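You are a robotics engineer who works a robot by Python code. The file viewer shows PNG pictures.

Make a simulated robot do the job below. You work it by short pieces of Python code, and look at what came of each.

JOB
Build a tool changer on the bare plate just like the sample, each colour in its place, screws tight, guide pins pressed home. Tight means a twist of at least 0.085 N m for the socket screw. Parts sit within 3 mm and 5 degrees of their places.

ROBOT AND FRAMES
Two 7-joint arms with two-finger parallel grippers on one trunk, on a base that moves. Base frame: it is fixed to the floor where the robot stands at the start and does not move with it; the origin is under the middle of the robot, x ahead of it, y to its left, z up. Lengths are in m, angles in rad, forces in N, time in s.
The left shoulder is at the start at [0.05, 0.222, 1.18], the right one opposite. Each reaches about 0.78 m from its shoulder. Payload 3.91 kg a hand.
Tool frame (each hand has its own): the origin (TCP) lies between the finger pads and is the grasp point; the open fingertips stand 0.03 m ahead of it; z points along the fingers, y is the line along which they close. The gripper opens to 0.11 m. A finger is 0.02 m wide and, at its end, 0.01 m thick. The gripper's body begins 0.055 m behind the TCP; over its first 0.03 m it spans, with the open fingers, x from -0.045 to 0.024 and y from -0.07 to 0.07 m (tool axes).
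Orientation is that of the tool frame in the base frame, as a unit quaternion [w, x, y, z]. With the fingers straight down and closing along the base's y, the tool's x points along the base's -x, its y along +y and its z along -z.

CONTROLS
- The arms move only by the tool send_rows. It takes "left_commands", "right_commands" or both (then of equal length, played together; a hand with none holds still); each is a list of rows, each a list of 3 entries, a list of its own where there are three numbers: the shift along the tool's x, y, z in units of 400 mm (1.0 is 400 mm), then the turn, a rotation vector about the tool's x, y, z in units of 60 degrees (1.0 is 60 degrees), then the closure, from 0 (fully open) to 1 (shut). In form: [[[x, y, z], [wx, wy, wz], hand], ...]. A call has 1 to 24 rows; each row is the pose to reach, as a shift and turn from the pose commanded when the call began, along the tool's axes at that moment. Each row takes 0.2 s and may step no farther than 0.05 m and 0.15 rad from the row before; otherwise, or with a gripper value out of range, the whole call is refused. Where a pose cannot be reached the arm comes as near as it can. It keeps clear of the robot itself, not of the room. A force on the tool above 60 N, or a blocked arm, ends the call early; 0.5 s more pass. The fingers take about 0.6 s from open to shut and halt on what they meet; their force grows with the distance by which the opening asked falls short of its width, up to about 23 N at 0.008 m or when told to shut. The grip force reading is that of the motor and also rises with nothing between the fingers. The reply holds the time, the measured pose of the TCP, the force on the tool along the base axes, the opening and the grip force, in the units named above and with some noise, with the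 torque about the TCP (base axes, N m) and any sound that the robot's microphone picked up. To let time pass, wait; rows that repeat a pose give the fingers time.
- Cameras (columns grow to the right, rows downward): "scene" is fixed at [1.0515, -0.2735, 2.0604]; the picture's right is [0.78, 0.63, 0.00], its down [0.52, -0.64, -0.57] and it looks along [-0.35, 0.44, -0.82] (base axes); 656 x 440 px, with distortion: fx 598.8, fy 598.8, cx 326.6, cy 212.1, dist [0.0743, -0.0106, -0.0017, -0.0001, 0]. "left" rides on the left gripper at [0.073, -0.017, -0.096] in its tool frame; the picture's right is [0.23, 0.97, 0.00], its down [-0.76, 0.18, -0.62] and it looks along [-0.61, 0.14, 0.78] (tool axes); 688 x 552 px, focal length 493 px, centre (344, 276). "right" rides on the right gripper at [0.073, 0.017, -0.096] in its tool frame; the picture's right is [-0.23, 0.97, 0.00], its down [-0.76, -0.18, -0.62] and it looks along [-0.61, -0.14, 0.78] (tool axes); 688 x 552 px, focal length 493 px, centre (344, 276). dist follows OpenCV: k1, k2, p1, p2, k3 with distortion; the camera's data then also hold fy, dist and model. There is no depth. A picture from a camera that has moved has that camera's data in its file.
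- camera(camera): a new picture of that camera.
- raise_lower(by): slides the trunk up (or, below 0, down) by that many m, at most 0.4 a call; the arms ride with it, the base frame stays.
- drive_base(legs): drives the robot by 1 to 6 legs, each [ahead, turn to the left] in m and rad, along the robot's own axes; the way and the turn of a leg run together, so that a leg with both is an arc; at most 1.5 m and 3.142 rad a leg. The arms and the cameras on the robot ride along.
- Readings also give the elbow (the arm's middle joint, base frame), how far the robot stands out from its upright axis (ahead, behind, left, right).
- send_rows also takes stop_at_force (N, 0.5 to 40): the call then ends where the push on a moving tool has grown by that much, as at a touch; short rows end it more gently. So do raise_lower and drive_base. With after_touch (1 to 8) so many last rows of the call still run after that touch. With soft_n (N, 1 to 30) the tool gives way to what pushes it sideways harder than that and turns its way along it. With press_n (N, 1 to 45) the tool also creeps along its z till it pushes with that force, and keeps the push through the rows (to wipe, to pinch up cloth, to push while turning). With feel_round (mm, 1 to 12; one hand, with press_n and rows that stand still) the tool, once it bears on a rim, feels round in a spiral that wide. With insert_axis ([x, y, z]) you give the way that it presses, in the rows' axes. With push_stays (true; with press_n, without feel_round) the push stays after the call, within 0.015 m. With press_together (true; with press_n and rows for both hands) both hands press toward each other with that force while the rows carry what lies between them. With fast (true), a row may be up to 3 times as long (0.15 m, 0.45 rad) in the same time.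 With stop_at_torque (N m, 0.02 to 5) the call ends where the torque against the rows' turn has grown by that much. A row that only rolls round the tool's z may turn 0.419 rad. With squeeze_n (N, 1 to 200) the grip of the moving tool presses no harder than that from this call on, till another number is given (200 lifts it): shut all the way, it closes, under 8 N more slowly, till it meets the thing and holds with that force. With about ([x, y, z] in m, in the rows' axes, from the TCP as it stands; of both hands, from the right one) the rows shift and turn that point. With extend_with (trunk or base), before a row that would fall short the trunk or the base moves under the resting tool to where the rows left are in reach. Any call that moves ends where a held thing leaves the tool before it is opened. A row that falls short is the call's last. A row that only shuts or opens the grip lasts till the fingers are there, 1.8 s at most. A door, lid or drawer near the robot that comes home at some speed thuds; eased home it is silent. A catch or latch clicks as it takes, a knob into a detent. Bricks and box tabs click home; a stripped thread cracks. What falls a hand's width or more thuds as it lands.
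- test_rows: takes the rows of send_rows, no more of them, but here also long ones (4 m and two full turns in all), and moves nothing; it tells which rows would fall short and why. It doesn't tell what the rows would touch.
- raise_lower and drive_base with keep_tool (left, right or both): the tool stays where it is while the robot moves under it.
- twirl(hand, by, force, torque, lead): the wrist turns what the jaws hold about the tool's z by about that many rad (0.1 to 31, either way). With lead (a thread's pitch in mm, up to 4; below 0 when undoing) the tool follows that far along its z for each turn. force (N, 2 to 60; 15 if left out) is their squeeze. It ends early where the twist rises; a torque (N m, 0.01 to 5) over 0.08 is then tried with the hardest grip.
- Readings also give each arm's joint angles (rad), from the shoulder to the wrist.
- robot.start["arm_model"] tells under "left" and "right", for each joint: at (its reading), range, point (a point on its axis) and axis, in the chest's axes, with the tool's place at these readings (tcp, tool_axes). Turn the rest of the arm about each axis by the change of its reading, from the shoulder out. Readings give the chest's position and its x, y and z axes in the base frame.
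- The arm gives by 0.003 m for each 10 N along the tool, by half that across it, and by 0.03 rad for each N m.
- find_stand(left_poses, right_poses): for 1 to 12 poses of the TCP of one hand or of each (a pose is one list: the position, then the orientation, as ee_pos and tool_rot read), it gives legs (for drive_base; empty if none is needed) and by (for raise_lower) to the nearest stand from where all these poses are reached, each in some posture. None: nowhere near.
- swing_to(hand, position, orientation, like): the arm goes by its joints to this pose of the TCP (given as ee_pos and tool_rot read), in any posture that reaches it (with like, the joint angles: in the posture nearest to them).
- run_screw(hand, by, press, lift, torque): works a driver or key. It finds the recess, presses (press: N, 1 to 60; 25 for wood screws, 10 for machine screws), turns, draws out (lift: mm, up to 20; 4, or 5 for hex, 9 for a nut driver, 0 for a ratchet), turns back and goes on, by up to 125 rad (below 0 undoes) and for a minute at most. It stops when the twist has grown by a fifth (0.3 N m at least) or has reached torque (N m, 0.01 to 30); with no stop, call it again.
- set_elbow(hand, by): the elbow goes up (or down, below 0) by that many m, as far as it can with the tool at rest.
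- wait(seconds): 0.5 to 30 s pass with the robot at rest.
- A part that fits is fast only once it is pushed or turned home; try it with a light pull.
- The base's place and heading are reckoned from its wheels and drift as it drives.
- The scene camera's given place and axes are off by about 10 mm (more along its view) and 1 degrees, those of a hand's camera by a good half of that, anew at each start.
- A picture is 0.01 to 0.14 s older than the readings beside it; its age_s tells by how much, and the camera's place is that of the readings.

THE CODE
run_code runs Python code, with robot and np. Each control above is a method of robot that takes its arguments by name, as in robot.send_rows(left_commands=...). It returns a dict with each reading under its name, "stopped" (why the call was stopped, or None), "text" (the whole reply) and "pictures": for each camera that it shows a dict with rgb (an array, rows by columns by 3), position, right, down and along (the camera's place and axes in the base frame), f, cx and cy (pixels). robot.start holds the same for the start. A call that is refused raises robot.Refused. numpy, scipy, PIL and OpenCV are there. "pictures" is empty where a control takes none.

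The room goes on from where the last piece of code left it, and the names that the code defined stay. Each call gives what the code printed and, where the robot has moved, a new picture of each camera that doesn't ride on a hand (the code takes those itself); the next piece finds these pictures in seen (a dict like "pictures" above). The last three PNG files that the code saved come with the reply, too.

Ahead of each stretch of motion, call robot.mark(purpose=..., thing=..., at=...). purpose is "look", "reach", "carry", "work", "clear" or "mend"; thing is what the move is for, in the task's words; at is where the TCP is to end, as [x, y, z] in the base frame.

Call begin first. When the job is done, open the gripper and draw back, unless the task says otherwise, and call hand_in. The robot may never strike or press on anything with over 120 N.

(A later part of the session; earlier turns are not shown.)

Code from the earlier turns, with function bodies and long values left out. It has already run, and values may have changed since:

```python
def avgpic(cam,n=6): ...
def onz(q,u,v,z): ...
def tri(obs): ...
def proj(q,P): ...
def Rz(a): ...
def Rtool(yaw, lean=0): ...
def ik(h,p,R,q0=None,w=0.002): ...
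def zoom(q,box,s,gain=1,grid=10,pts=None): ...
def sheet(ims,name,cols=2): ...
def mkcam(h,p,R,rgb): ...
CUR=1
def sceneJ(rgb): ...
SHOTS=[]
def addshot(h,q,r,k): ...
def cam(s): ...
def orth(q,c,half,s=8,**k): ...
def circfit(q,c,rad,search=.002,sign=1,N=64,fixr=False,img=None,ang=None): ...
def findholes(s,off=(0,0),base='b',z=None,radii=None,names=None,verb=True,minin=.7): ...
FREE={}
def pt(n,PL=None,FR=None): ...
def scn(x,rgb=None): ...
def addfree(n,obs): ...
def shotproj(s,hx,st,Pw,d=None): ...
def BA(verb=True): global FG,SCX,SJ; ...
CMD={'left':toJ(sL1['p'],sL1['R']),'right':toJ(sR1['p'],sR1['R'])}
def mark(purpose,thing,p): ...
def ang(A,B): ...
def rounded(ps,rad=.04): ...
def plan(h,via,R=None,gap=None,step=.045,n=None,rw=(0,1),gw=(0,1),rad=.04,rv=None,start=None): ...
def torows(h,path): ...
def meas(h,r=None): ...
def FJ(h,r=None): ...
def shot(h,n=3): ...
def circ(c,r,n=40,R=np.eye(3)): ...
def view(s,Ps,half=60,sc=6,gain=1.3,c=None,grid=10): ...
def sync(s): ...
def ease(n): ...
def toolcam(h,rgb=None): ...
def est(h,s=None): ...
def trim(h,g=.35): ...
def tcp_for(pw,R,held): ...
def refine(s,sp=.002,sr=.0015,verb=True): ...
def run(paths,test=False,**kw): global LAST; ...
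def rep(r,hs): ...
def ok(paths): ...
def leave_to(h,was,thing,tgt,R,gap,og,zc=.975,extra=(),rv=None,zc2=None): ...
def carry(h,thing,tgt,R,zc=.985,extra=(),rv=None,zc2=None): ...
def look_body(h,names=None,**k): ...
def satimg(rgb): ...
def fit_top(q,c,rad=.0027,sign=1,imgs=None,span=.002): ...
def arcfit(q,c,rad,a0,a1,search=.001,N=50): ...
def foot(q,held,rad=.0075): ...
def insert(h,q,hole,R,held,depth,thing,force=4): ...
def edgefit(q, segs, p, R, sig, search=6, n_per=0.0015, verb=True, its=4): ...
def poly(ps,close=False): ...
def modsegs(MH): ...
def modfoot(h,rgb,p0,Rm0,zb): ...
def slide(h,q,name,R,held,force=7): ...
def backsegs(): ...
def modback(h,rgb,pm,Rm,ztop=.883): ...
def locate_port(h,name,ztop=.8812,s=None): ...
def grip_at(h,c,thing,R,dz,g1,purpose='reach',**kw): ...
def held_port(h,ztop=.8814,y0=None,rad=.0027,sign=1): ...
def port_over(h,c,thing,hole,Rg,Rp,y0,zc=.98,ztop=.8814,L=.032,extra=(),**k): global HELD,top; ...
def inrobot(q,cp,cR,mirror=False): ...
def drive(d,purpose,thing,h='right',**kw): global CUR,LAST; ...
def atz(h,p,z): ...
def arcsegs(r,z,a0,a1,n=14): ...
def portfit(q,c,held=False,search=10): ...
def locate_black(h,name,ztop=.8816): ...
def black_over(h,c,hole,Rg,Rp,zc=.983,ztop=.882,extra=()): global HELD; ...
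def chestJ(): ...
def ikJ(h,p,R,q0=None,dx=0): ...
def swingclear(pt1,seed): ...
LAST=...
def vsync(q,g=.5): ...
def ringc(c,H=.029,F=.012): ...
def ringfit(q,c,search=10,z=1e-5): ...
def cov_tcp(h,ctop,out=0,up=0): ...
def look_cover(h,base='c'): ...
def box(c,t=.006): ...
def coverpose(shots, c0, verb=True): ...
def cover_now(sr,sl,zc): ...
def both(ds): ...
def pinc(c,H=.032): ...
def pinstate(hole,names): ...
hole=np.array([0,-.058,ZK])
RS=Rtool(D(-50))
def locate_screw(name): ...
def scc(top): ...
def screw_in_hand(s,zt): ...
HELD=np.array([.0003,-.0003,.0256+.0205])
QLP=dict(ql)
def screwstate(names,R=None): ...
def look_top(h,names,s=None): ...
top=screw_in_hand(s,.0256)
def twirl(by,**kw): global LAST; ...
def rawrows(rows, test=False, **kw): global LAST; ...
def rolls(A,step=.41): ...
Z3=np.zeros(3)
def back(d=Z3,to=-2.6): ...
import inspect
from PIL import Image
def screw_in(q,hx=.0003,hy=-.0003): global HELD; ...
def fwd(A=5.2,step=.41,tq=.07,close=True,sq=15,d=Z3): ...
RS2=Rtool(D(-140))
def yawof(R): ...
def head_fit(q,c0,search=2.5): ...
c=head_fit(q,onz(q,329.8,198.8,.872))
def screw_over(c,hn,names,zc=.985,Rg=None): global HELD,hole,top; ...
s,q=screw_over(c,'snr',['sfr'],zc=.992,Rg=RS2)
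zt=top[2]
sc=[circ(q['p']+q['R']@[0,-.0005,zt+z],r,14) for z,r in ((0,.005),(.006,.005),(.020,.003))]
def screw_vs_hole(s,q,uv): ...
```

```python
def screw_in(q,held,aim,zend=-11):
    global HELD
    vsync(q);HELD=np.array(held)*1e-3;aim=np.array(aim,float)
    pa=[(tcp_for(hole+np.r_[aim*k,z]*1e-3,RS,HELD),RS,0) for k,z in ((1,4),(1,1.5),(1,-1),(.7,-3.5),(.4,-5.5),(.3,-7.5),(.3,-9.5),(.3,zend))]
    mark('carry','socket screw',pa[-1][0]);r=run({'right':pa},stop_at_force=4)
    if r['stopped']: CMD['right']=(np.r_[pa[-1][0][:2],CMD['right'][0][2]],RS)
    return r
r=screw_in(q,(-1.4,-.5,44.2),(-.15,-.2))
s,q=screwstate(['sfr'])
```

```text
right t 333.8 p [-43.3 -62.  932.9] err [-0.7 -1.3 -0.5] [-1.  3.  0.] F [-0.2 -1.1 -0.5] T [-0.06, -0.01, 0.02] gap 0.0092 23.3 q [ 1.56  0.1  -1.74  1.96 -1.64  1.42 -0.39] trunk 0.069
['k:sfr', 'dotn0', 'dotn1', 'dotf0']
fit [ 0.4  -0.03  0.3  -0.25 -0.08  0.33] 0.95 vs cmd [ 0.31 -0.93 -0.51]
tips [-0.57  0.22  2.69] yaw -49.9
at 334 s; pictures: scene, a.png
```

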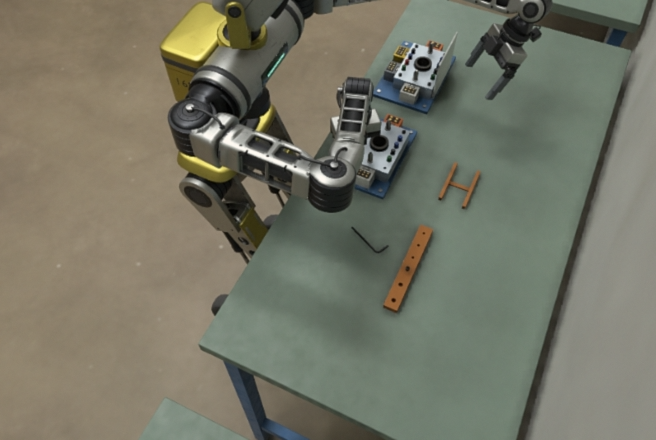

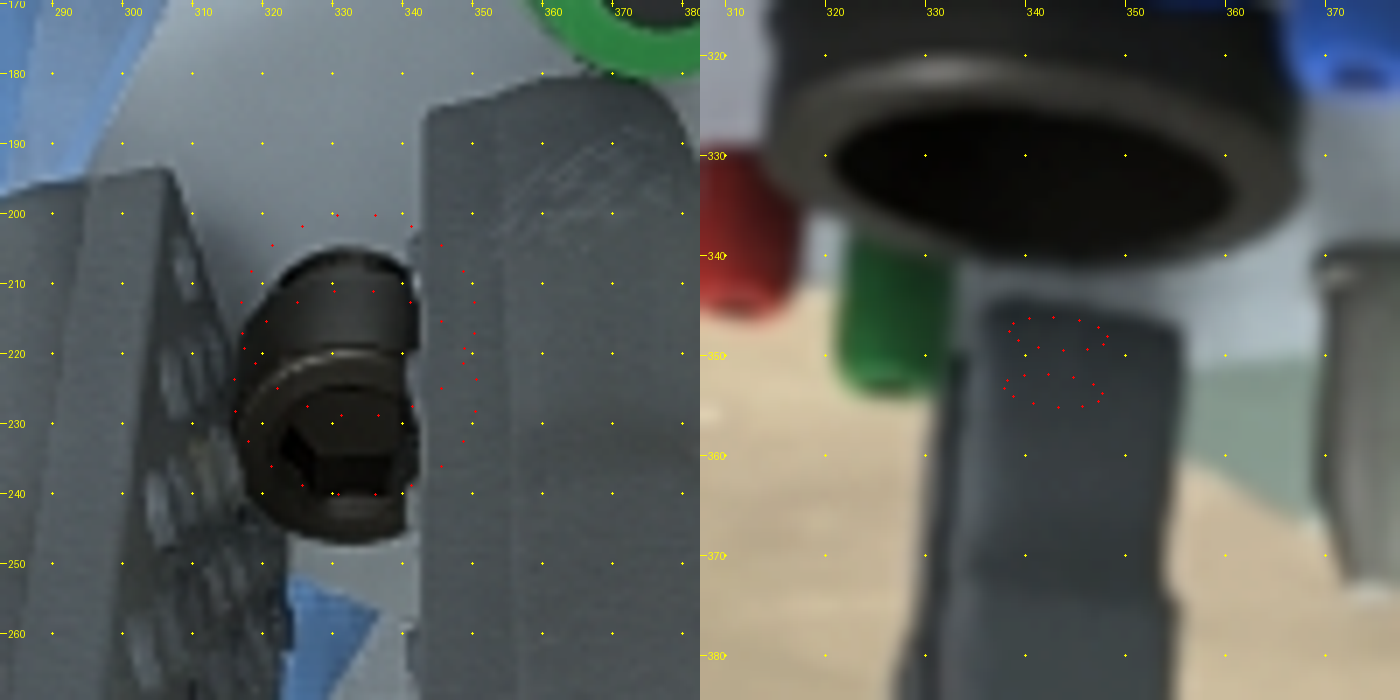

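```python
def first_stroke(e,to=2.75):
    e=np.r_[e,0]*1e-3;A=to-LAST['right_joint angles'][6]
    rows=[(e-Rz(-a)@e+[0,0,-a/2/np.pi*.001],a,0) for a in rolls(A)]
    mark('work','socket screw',CMD['right'][0]+rows[-1][0]);r=rawrows(rows,stop_at_torque=.07,squeeze_n=15);return r,Rz(-A)@e
r,e2=first_stroke((.5,-.8))
s,q=screwstate(['sfr'])
```

```text
right t 336.2 p [-43.2 -62.3 932.6] err [-1.7 -0.  -0.3] [ 3. -2. -2.] F [-1.5  2.1 -3.7] T [0.02, 0.03, 0.02] gap 0.0089 14.2 q [ 1.48  0.11 -1.66  1.96 -1.7   1.51  2.75] trunk 0.069
['k:sfr', 'tipr']
fit [ 1.19 -1.11  0.5   0.02 -0.37  0.01] 0.21 vs cmd [-0.11 -0.53 -0.49]
tips [ 0.63 -0.5   2.21] yaw 129.9
at 336 s; pictures: scene, a.png
```

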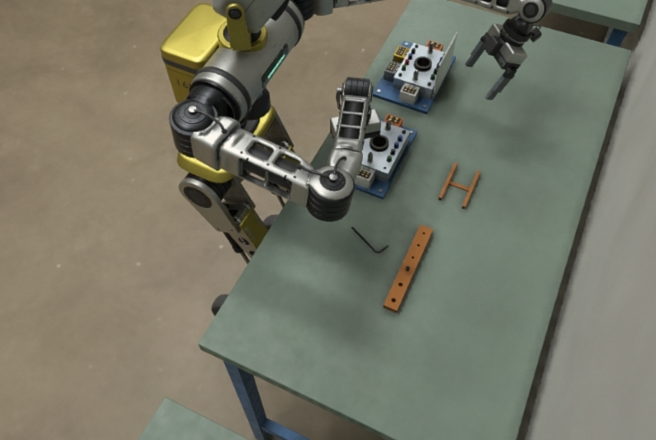

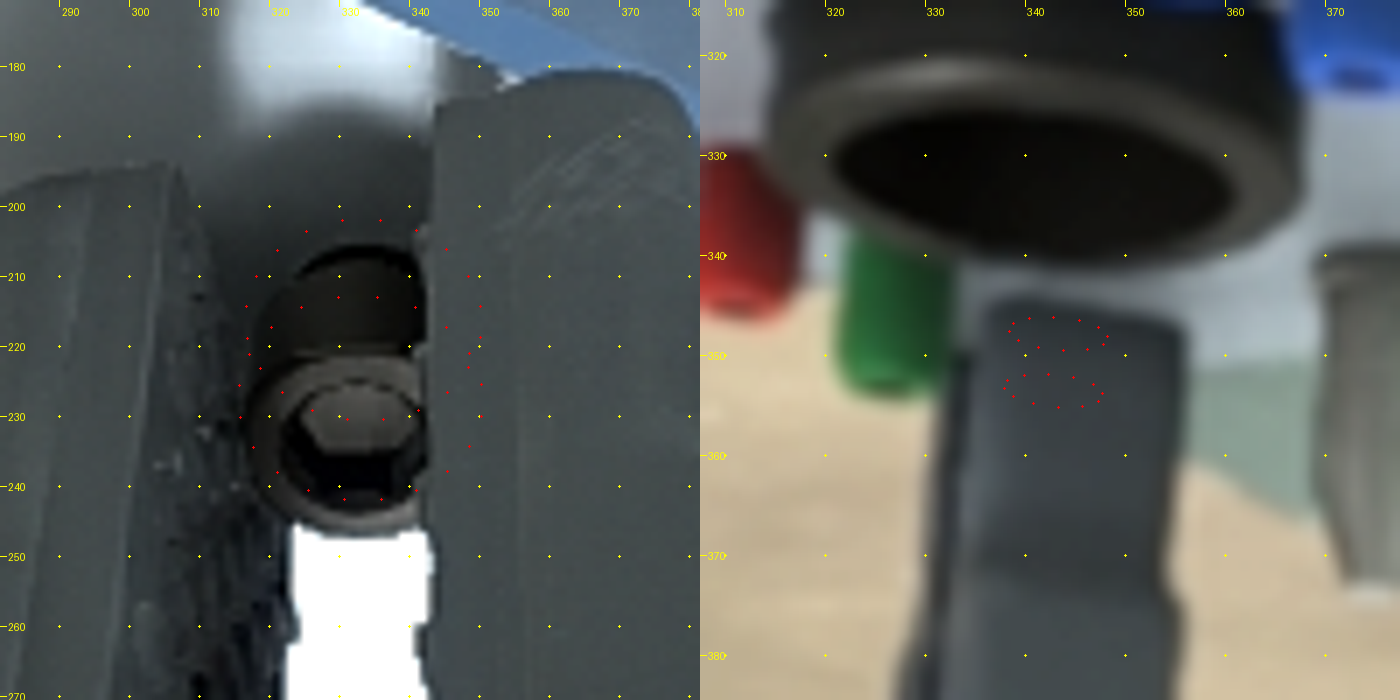

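```python
def run_down(d0,n=4):
    for i in range(n):
        back(d0 if i==0 else [0,0,.0008],to=-2.75);r=fwd(5.5)
        if r['stopped'] or np.linalg.norm(FJ('right'))>7: break
    return r
r=run_down(e2+[-.0002,.0001,.0013])
s,q=screwstate(['sfr'])
```

```text
right t 340.3 p [-41.3 -62.1 933.6] err [ 0.9 -0.7 -0.6] [2. 1. 2.] F [ 0.   0.6 -1. ] T [0.02, 0.03, 0.01] gap 0.0132 0.0 q [ 1.61  0.09 -1.75  1.96 -1.6   1.39 -2.75] trunk 0.07
right t 344.2 p [-40.9 -62.1 933.7] err [ 1.3 -0.7  0.4] [ 2. -1. -4.] F [ 0.1 -0.5 -0.9] T [0.01, -0.01, -0.04] gap 0.0085 15.6 q [ 1.49  0.11 -1.66  1.96 -1.68  1.52  2.75] trunk 0.07
right t 347.9 p [-40.6 -61.6 933.4] err [ 1.6 -0.3 -0.7] [-2.  3.  0.] F [-0.  -0.1  0.8] T [0.02, -0.01, 0.01] gap 0.0125 0.1 q [ 1.6   0.09 -1.75  1.96 -1.61  1.4  -2.75] trunk 0.07
right t 351.7 p [-42.4 -61.9 933.5] err [-0.2 -0.6  0.3] [0. 0. 3.] F [-0.6  0.9 -0.6] T [-0.06, 0.02, 0.03] gap 0.0088 15.1 q [ 1.47  0.11 -1.66  1.96 -1.7   1.52  2.74] trunk 0.07
right t 355.5 p [-41.7 -62.3 934.9] err [ 0.6 -0.9  0.9] [-1.  2. -0.] F [-0.2 -0.6  0. ] T [-0.03, 0.0, 0.04] gap 0.0126 0.0 q [ 1.59  0.09 -1.75  1.96 -1.62  1.4  -2.74] trunk 0.07
right t 359.3 p [-43.  -62.4 934.4] err [-0.7 -1.1  1.3] [ 2.  3. -2.] F [-0.7  3.6 -0.3] T [0.09, 0.07, 0.0] gap 0.0089 14.1 q [ 1.47  0.11 -1.65  1.96 -1.7   1.52  2.75] trunk 0.07
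right t 363.2 p [-42.3 -60.7 933.3] err [-0.   0.6 -0.6] [0. 0. 4.] F [ 0.5 -0.3 -0.1] T [-0.01, 0.01, -0.03] gap 0.0131 0.1 q [ 1.61  0.09 -1.75  1.96 -1.6   1.4  -2.74] trunk 0.07
right t 367.1 p [-43.  -63.4 933. ] err [-0.7 -2.  -0.1] [ 1.  6. -4.] F [-1.5  1.9 -0.3] T [0.08, 0.06, 0.0] gap 0.0088 14.0 q [ 1.48  0.11 -1.66  1.96 -1.69  1.51  2.75] trunk 0.07
['k:sfr', 'tipr']
fit [ 0.77 -0.99  0.23 -0.06 -0.1  -0.13] 0.07 vs cmd [ 0.67 -1.6   0.48]
tips [ 0.48 -0.74  3.38] yaw 129.5
at 367 s; pictures: scene, a.png
```

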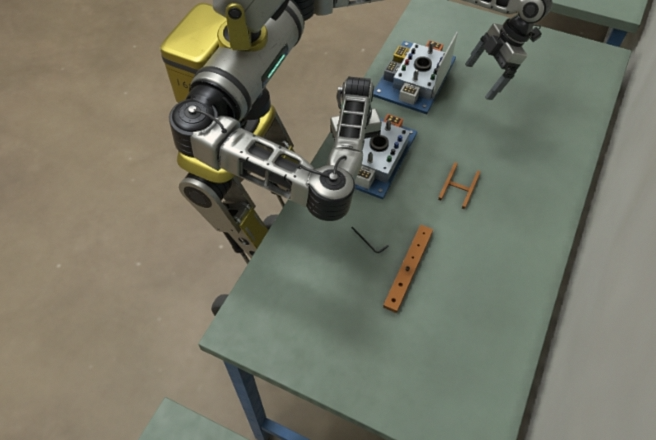

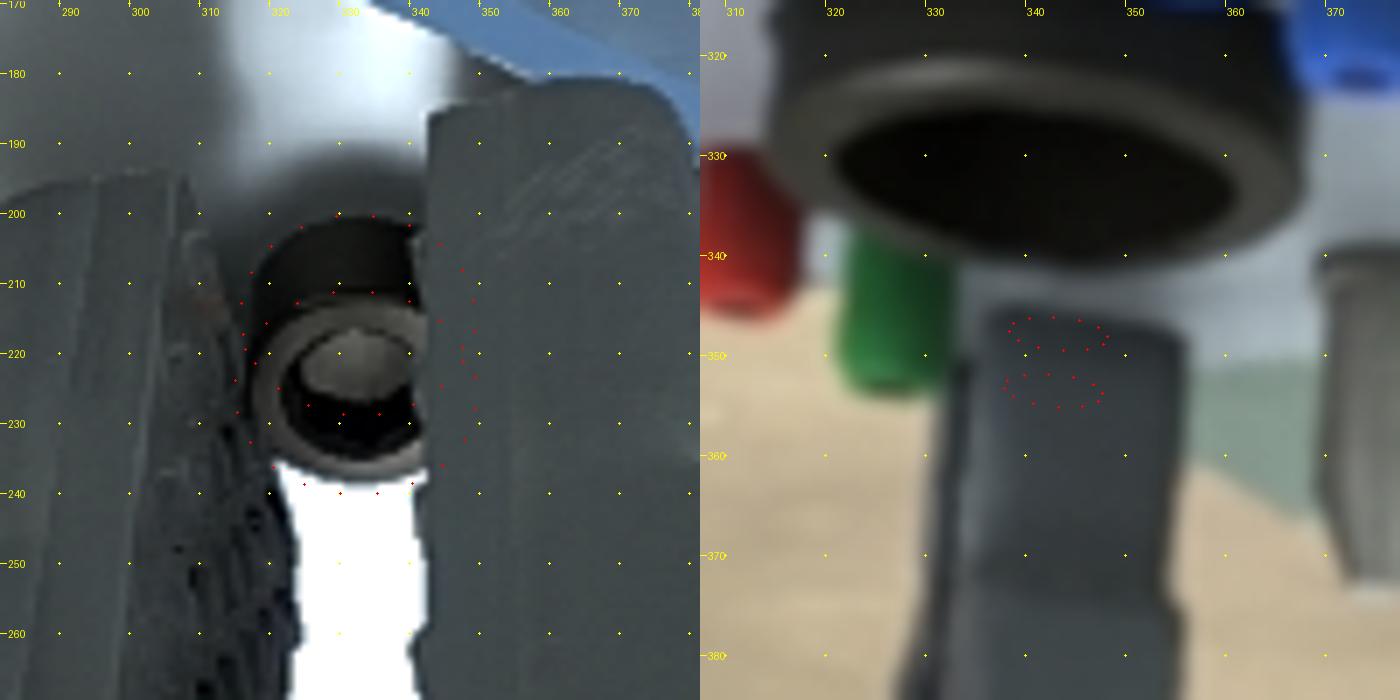

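```python
tgt=np.r_[FREE['scr3'][:2]+[-.0005,0],.915]
r=leave_to('right','socket screw','socket screw',tgt,RS2,.026,.0135,zc=.985,zc2=.96)
s=shot('right');trim('right',.5);q=mkcam('right',*CMD['right'],s['rgb'])
c=head_fit(q,np.r_[FREE['scr3'][:2]+[-.0015,-.0004],.872],search=6);Image.fromarray(s['rgb']).save('b.png')
```

```text
every row is in reach
right t 367.7 p [-42.6 -63.7 933. ] err [-0.4 -2.4 -0.1] [3. 5. 2.] F [ 0.9  0.4 -1.3] T [0.03, -0.02, 0.01] gap 0.0137 0.1 q [ 1.48  0.11 -1.66  1.96 -1.69  1.51  2.74] trunk 0.07
right t 371.9 p [ 189.3 -283.9  914.6] err [-0.3 -0.6 -0.4] [ 1.  4. -1.] F [-0.3  0.7 -0.6] T [0.0, -0.01, 0.03] gap 0.0268 0.0 q [ 1.44  0.6  -1.6   1.42 -1.66  1.46  0.14] trunk 0.07
edgefit [-1.62  0.48 -0.   -0.    0.    0.  ] inl 0.88
[ 0.1869 -0.2832  0.872 ] [ -3.0227   0.2513 -42.4999]
at 372 s; pictures: scene, a.png, b.png
```

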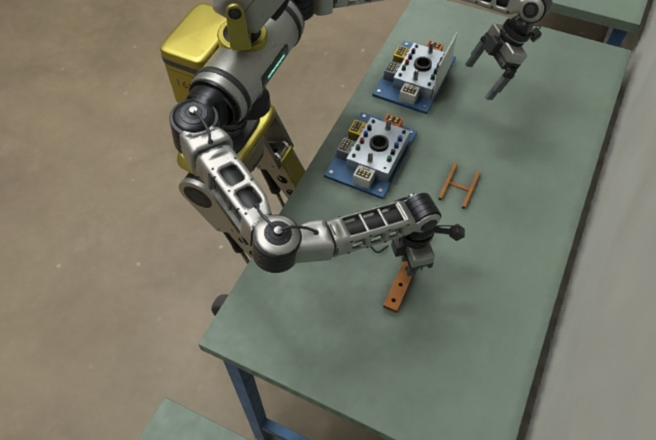

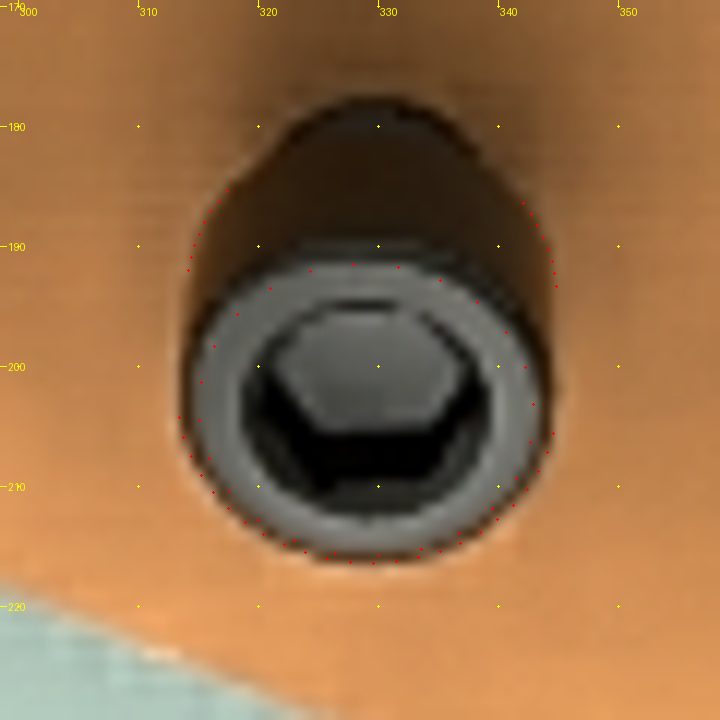

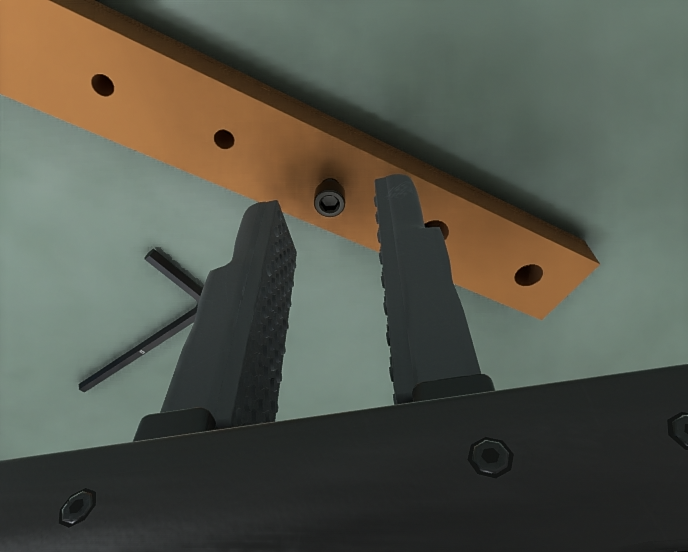

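```python
SK2=s;QK2=q
s,q=screw_over(c,'sfr',[],zc=.975,Rg=RS2)
zt=top[2];print(zt)
sc=[circ(q['p']+q['R']@[0,-.0005,zt+z],r,14) for z,r in ((0,.005),(.006,.005),(.020,.003))]
view(q,[circ(hole,.0036,20)]+sc,45,11,1.5).save('c.png');Image.fromarray(q['rgb']).save('b.png')
print(((q['p']+q['R']@HELD-hole)*1e3).round(2))
```

```text
right t 373.3 p [ 187.9 -284.1  896.2] err [ 1.  -0.9 -1.1] [ 1.  4. -3.] F [ 0.9 -0.1 -0.2] T [-0.02, 0.0, 0.01] gap 0.0089 22.8 q [ 1.42  0.6  -1.61  1.42 -1.68  1.43  0.14] trunk 0.07
every row is in reach
right t 377.4 p [ 40.8 -62.1 950.9] err [-1.6  0.   0.9] [ 2. -1.  0.] F [ 0.4 -0.6  0. ] T [0.0, 0.02, -0.01] gap 0.0089 23.6 q [ 1.51  0.14 -1.61  1.7  -1.64  1.53 -0.69] trunk 0.07
['tipr', 'dotf0']
fit [-0.05  0.4   0.19  0.05  0.13  0.22] 0.45 vs cmd [-0.97 -0.56  0.46]
0.02488241487086862
[-0.98 -0.88  5.46]
at 377 s; pictures: scene, c.png, b.png
```

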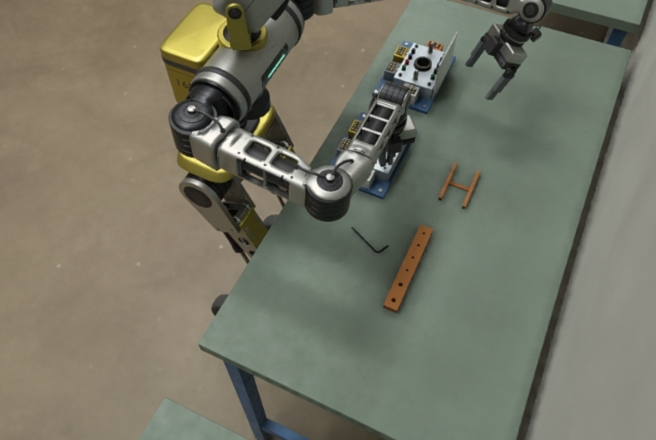

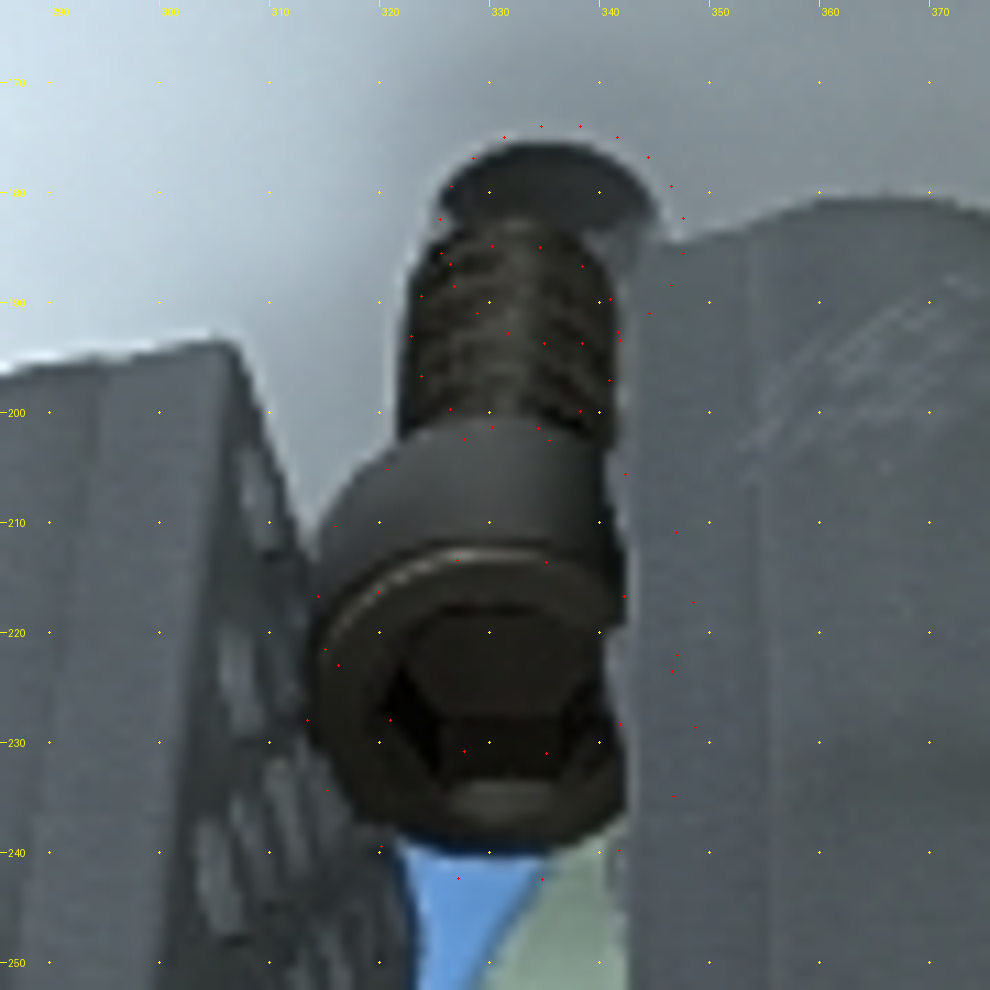

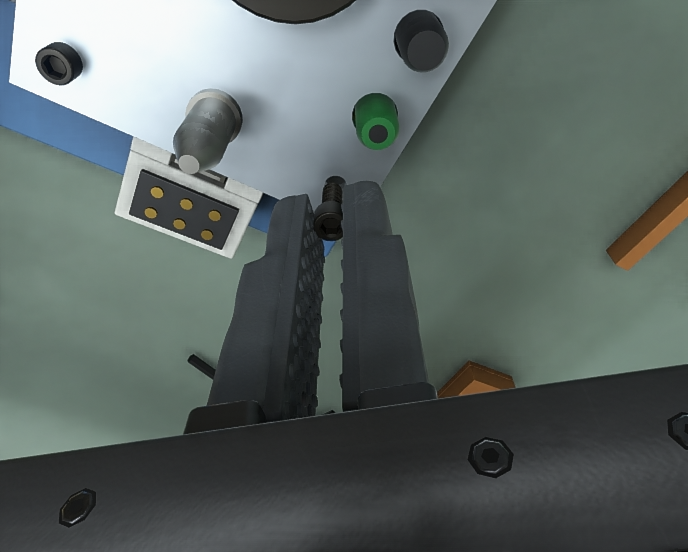

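```python
hd,ph=screw_vs_hole(s,q,(332,190.7))
ph2=onz(q,335.3,175.3+9.9,hole[2]);print((ph2-hole)*1e3)
```

```text
edgefit [-0.48 -0.27 -0.    0.    0.    0.  ] inl 0.71
edgefit [-0.22 -0.68 -0.   -0.   -0.    0.  ] inl 0.93
in hand [ 0.4419 -0.6716 24.8823] cover hole [-0.2164 -0.6849 -0.    ] tip [-1.3968 -0.6501  5.4591]
[-0.1892 -0.5835  0.    ]
at 377 s; pictures: a.png
```

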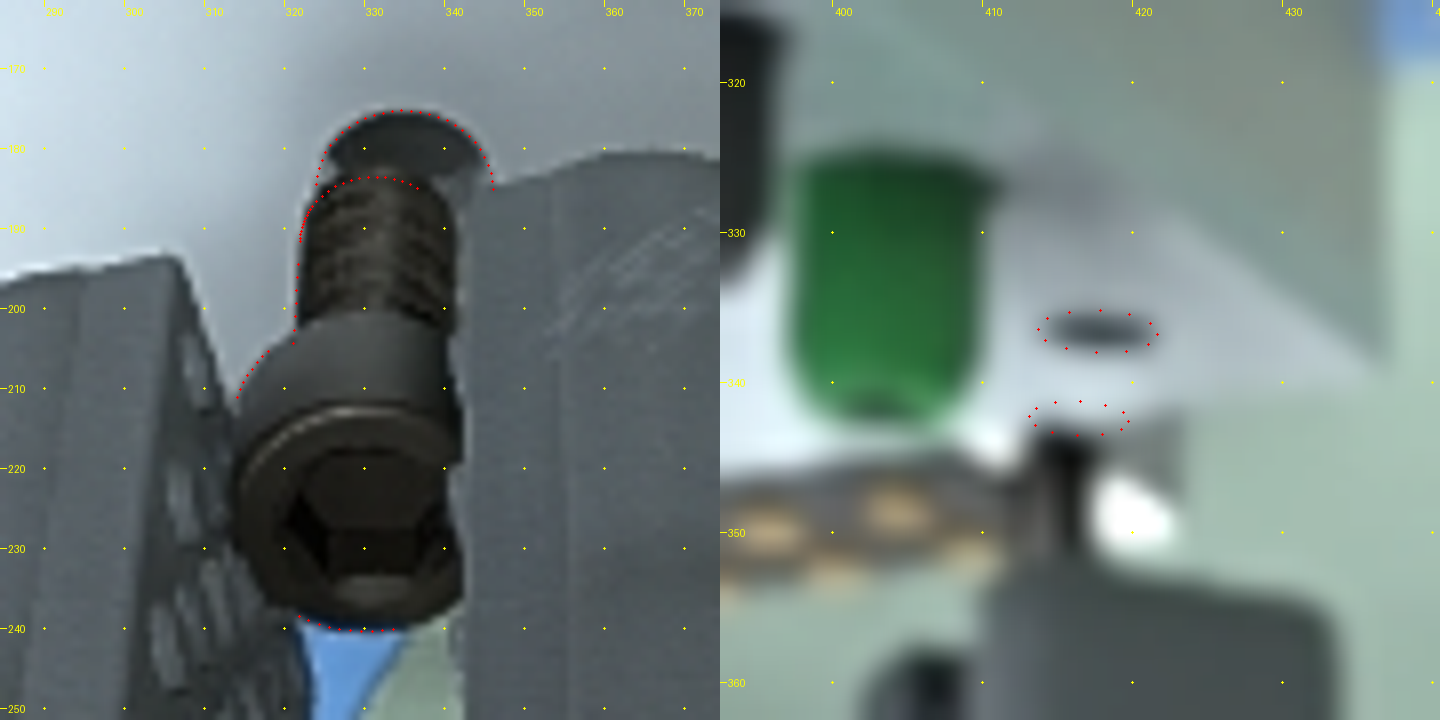

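```python
r=screw_in(q,(1.1,-.5,43.8),(-.2,-.55),zend=-10.8)
s,q=screwstate([])
```

```text
right t 379.5 p [ 41.9 -64.  932.9] err [-1.1 -1.3 -0.3] [0. 0. 0.] F [-0.5 -1.5 -0.6] T [-0.04, -0.01, -0.01] gap 0.009 23.0 q [ 1.48  0.14 -1.63  1.69 -1.67  1.51 -0.7 ] trunk 0.07
['tipr', 'dotf0']
fit [ 0.45  0.36 -0.22  0.03  0.17  0.25] 0.49 vs cmd [ 0.33 -0.79 -0.49]
tips [ 1.11 -1.64  2.51] yaw -49.9
at 380 s; pictures: scene, a.png
```

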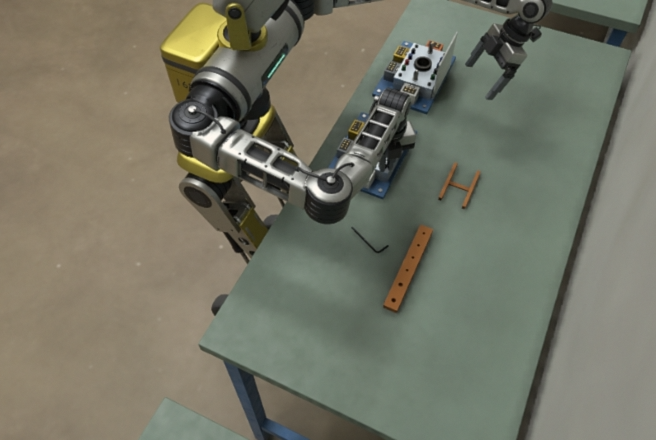

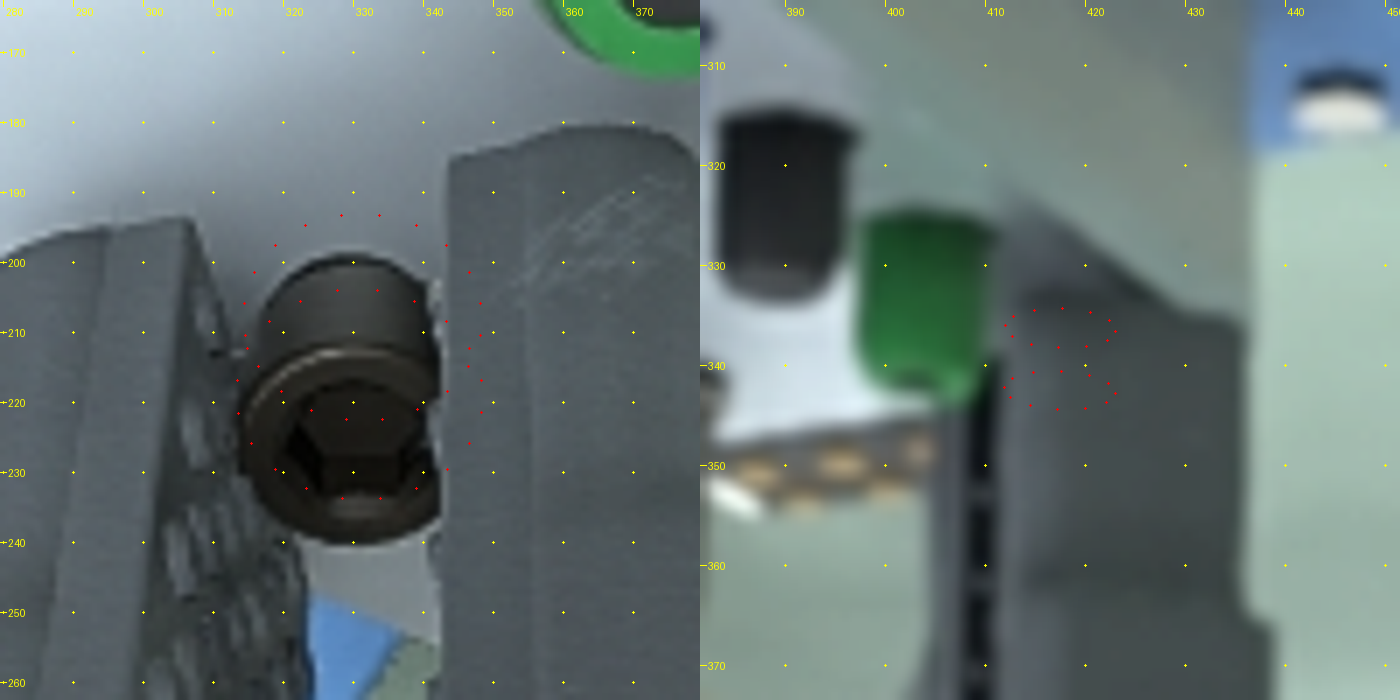

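```python
r,e2=first_stroke((-1.1,1.2))
s,q=screwstate([])
```

```text
right t 381.9 p [ 40.6 -60.2 933.7] err [-0.6 -0.2  1.1] [1. 7. 0.] F [-3.8  2.9  0. ] T [0.06, 0.08, 0.03] gap 0.0091 14.3 q [ 1.38  0.13 -1.53  1.69 -1.75  1.61  2.74] trunk 0.07
['tipr', 'dotn0']
fit [ 0.25 -0.05 -1.05 -0.24 -0.39  0.15] 1.04 vs cmd [-0.3  -0.13 -1.13]
tips [-0.95  1.98  1.32] yaw 112.5
at 382 s; pictures: scene, a.png
```

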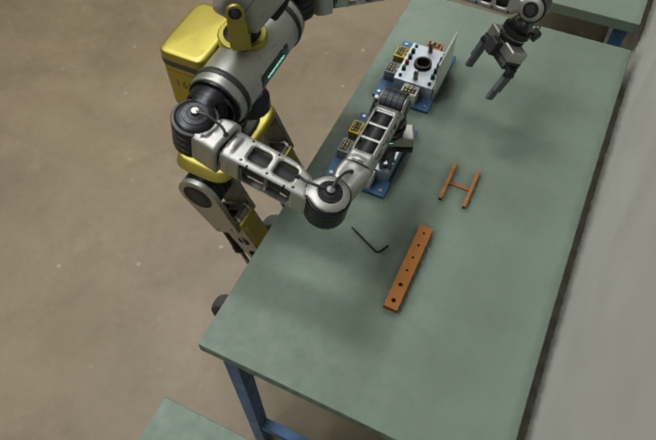

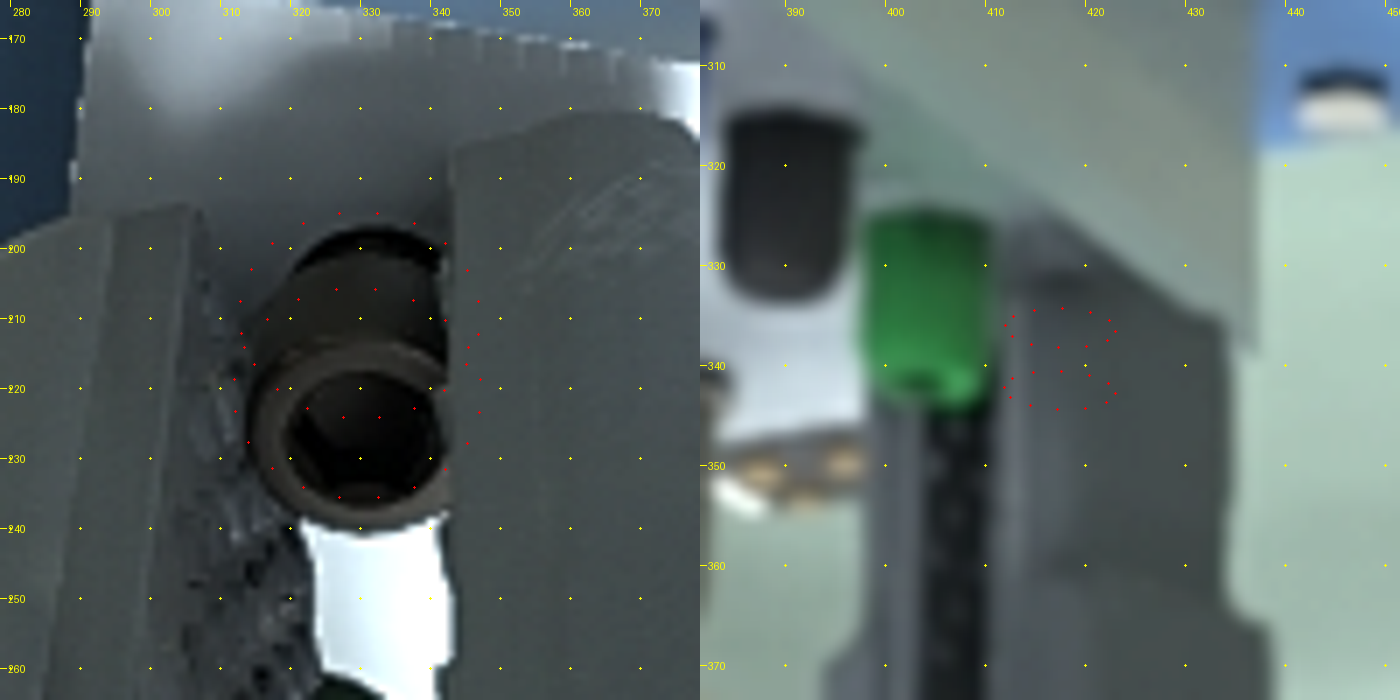

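```python
def back(d=Z3,to=-2.6):
    A=to-LAST['right_joint angles'][6];return rawrows([(Z3,0,.0128)]+[(np.array(d)*min(1,(i+1)/2),a,.0128) for i,a in enumerate(rolls(A))])
r=run_down(e2+[-.0005,-.0002,.0012])
s,q=screwstate([])
```

```text
right t 386.0 p [ 41.5 -62.3 933.8] err [ 0.  -0.6 -0. ] [-2.  4.  2.] F [-0.1 -0.6  0. ] T [-0.02, -0.03, -0.02] gap 0.0132 0.0 q [ 1.53  0.13 -1.68  1.69 -1.62  1.46 -2.74] trunk 0.07
right t 389.9 p [ 41.8 -60.2 933.6] err [0.4 1.4 0.7] [-1. -2. -4.] F [ 0.9 -0.   2.7] T [0.01, 0.04, 0.0] gap 0.0087 15.5 q [ 1.39  0.13 -1.53  1.7  -1.75  1.61  2.76] trunk 0.07
right t 393.6 p [ 41.7 -60.7 933.9] err [0.3 1.  0.2] [2. 1. 3.] F [-0.   0.7  0.6] T [-0.01, 0.02, 0.0] gap 0.0129 0.0 q [ 1.53  0.13 -1.68  1.7  -1.62  1.46 -2.74] trunk 0.07
right t 397.4 p [ 41.9 -60.4 933.1] err [0.5 1.3 0.2] [0. 0. 0.] F [-0.9  0.4  0.3] T [0.03, 0.02, 0.04] gap 0.0086 14.5 q [ 1.39  0.13 -1.54  1.7  -1.75  1.6   2.75] trunk 0.07
right t 401.0 p [ 41.7 -60.3 933.8] err [0.3 1.4 0.1] [-3.  1.  4.] F [-0.1 -0.6  0. ] T [-0.01, 0.01, 0.0] gap 0.0128 0.2 q [ 1.53  0.13 -1.68  1.69 -1.62  1.46 -2.74] trunk 0.07
right t 404.9 p [ 41.8 -61.4 933.7] err [0.3 0.3 0.9] [-1. -4. -1.] F [-0.2  0.7  0. ] T [0.04, 0.04, 0.06] gap 0.0088 14.6 q [ 1.4   0.13 -1.54  1.7  -1.75  1.6   2.76] trunk 0.07
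right t 408.6 p [ 41.4 -62.4 933.9] err [ 0.  -0.7  0.3] [-4.  3.  7.] F [-0.5  0.4 -1.3] T [0.01, -0.01, 0.0] gap 0.0129 0.2 q [ 1.53  0.13 -1.68  1.69 -1.62  1.46 -2.75] trunk 0.07
right t 412.7 p [ 42.  -61.6 932.5] err [ 0.6  0.1 -0.2] [ 0. -3. -6.] F [-0.   4.9 -0.5] T [0.1, -0.01, 0.01] gap 0.0088 16.0 q [ 1.39  0.13 -1.54  1.7  -1.75  1.6   2.75] trunk 0.07
['tipr', 'dotn0']
fit [-0.41  0.08 -0.43 -0.18 -0.31  0.07] 0.69 vs cmd [ 0.    0.09 -1.24]
tips [-0.21  0.5   1.31] yaw 112.3
at 413 s; pictures: scene, a.png
```

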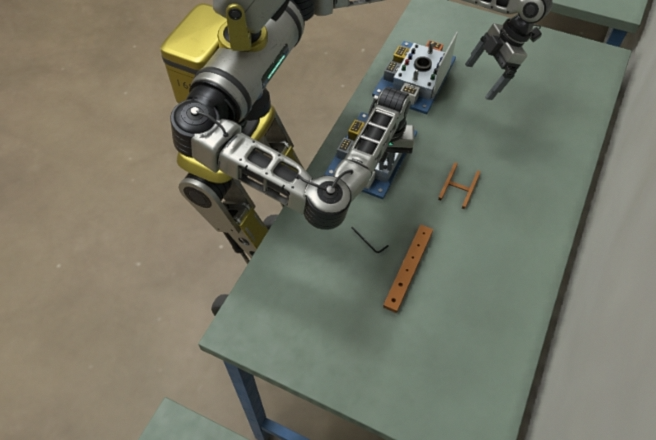

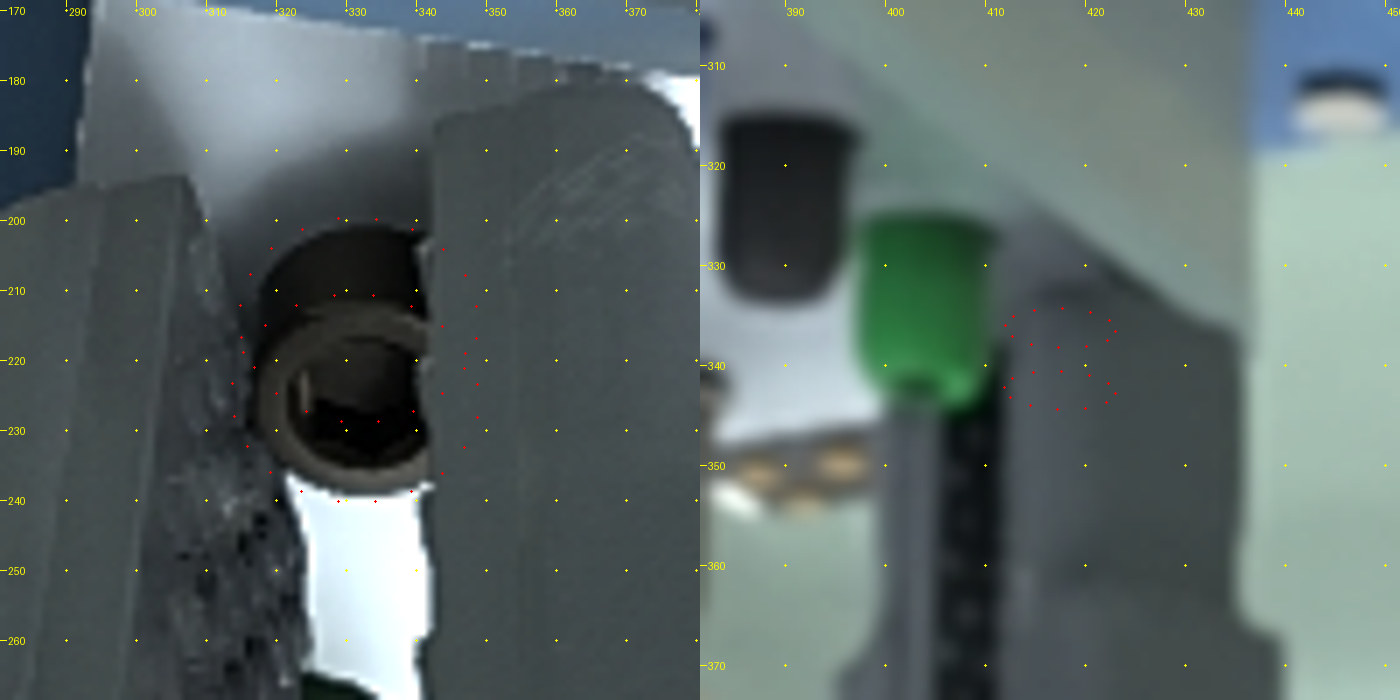

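```python
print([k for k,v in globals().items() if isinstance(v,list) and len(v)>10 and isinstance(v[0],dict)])
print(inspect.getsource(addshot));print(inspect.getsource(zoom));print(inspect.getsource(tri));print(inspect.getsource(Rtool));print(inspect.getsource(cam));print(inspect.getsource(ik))
zoom(QK2,(65,235,225,405),6,1.6,10,np.zeros((0,2))).save('a.png')
```

```text
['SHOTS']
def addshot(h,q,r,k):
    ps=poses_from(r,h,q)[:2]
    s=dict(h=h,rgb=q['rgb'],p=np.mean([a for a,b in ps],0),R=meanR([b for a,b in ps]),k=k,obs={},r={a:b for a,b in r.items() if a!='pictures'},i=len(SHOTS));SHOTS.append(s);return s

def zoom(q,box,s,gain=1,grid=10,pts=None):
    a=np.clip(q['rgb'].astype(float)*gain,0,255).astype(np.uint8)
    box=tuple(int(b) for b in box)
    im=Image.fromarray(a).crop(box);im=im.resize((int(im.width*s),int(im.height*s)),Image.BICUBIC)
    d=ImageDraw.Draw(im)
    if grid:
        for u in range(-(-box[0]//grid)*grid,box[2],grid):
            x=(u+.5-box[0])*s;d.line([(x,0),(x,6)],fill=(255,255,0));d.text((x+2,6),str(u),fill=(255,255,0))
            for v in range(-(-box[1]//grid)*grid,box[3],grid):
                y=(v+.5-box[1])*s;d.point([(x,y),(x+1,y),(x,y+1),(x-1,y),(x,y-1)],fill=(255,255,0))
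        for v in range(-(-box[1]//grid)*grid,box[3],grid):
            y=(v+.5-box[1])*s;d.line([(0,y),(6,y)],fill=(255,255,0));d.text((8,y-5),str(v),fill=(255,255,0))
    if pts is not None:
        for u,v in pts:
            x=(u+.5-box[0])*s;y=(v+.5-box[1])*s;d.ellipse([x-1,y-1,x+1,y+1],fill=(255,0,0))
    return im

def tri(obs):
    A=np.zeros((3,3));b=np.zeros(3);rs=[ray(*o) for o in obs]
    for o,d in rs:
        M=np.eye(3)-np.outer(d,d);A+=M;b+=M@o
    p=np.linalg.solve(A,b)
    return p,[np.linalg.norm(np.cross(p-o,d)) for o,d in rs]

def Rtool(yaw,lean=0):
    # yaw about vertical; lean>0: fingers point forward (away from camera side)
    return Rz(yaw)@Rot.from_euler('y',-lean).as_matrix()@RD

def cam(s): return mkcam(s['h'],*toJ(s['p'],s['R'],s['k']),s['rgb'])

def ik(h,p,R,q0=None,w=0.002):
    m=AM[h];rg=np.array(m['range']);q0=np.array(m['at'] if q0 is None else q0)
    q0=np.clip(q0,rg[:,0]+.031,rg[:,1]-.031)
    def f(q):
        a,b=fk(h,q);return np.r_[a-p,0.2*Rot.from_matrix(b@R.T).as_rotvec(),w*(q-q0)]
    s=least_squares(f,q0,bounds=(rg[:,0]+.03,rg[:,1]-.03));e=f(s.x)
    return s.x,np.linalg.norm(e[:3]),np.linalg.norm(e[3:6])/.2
at 413 s; pictures: a.png
```

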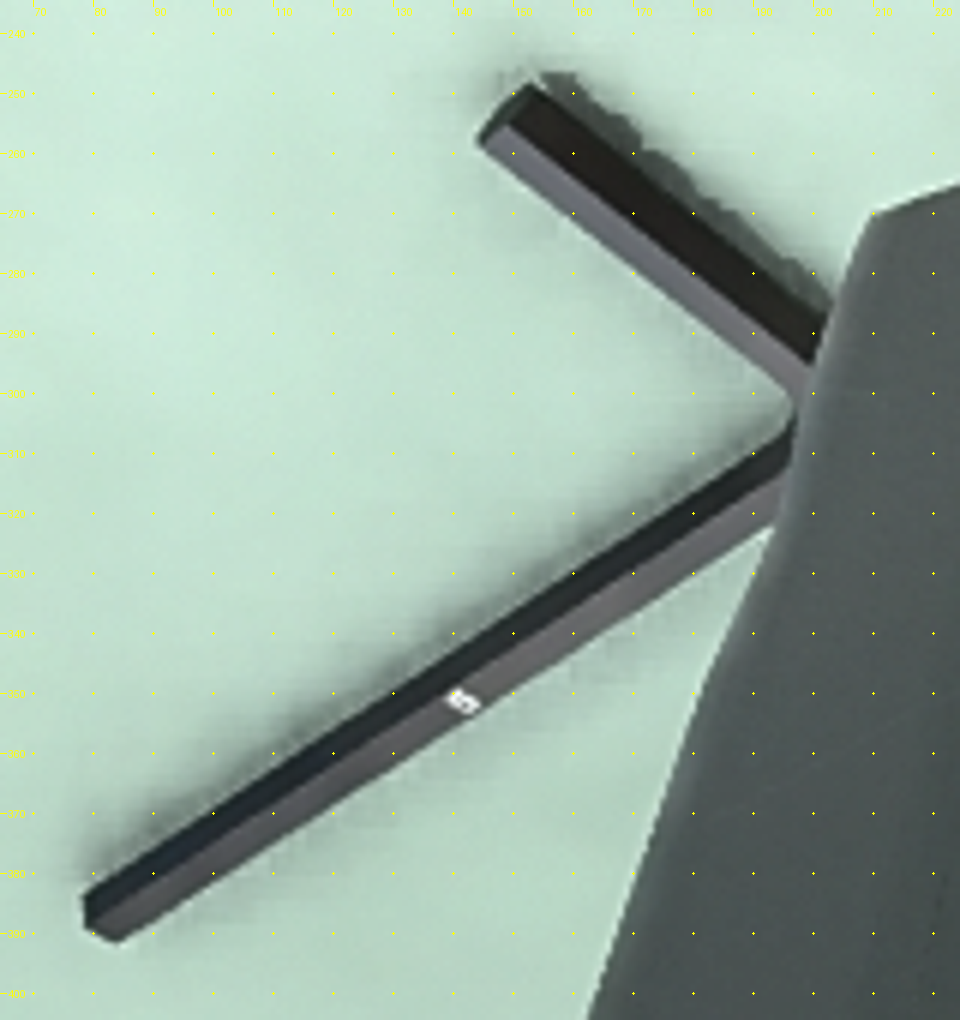

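```python
c1=[s for s in SHOTS if s['h']=='right' and abs(s['r']['time']-278.1)<.2][-1];Q1=cam(c1)
c0=[s for s in SHOTS if s['h']=='right' and abs(s['r']['time']-217.7)<.2][-1];Q0=cam(c0)
for s in SHOTS:
    if s['k']==CUR:
        uv=proj(cam(s),np.array([[.027,-.224,.852],[.108,-.262,.852],[.125,-.235,.852]]))
        if ((uv[:,0]>0)&(uv[:,0]<688)&(uv[:,1]>0)&(uv[:,1]<420)).sum()>=2: print(s['i'],s['h'],s['r']['time'],uv.round(0).tolist())
for z in (.8535,.8545,.8555): print(z,onz(QK2,81,390.2,z),onz(QK2,145.4,257.2,z),onz(QK2,180,325.8,z),onz(QK2,195,296,z))
zoom(Q1,(0,110,160,210),7,1.6,10).save('a.png')
```

```text
69 right 184.5 [[447.0, 365.0], [594.0, 393.0], [628.0, 353.0]]
71 right 185.6 [[449.0, 392.0], [604.0, 420.0], [641.0, 380.0]]
76 left 191.6 [[473.0, 345.0], [552.0, 346.0], [561.0, 336.0]]
80 left 199.3 [[472.0, 345.0], [551.0, 347.0], [560.0, 337.0]]
82 left 200.2 [[472.0, 345.0], [552.0, 347.0], [561.0, 337.0]]
84 left 200.9 [[472.0, 345.0], [551.0, 347.0], [560.0, 337.0]]
86 left 201.5 [[472.0, 344.0], [551.0, 346.0], [560.0, 336.0]]
88 left 202.0 [[472.0, 344.0], [551.0, 346.0], [560.0, 336.0]]
90 right 211.1 [[444.0, 370.0], [581.0, 389.0], [614.0, 357.0]]
91 right 212.7 [[450.0, 388.0], [590.0, 407.0], [625.0, 375.0]]
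92 left 212.7 [[472.0, 345.0], [551.0, 346.0], [560.0, 336.0]]
93 right 213.6 [[451.0, 400.0], [593.0, 419.0], [629.0, 387.0]]
94 left 213.6 [[473.0, 345.0], [552.0, 346.0], [561.0, 336.0]]
95 right 214.1 [[451.0, 401.0], [593.0, 420.0], [629.0, 388.0]]
96 left 214.1 [[472.0, 345.0], [551.0, 347.0], [560.0, 337.0]]
97 right 214.4 [[451.0, 401.0], [593.0, 420.0], [629.0, 388.0]]
98 left 214.4 [[471.0, 345.0], [550.0, 347.0], [559.0, 337.0]]
99 right 217.7 [[-202.0, 78.0], [59.0, 261.0], [116.0, 226.0]]
101 left 221.7 [[471.0, 345.0], [550.0, 346.0], [559.0, 337.0]]
102 left 221.7 [[471.0, 345.0], [550.0, 346.0], [559.0, 337.0]]
115 right 278.1 [[-235.0, -46.0], [67.0, 189.0], [132.0, 145.0]]
123 right 326.2 [[152.0, 405.0], [281.0, 328.0], [235.0, 280.0]]
128 right 371.9 [[82.0, 387.0], [204.0, 305.0], [149.0, 253.0]]
129 right 377.4 [[189.0, 358.0], [293.0, 430.0], [334.0, 415.0]]
0.8535 [ 0.0266 -0.2242  0.8535] [ 0.1232 -0.2342  0.8535] [ 0.0925 -0.256   0.8535] [ 0.1123 -0.257   0.8535]
0.8545 [ 0.0281 -0.2244  0.8545] [ 0.1241 -0.2343  0.8545] [ 0.0936 -0.256   0.8545] [ 0.1133 -0.257   0.8545]
0.8555 [ 0.0296 -0.2246  0.8555] [ 0.125  -0.2344  0.8555] [ 0.0947 -0.256   0.8555] [ 0.1143 -0.257   0.8555]
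at 413 s; pictures: a.png
```

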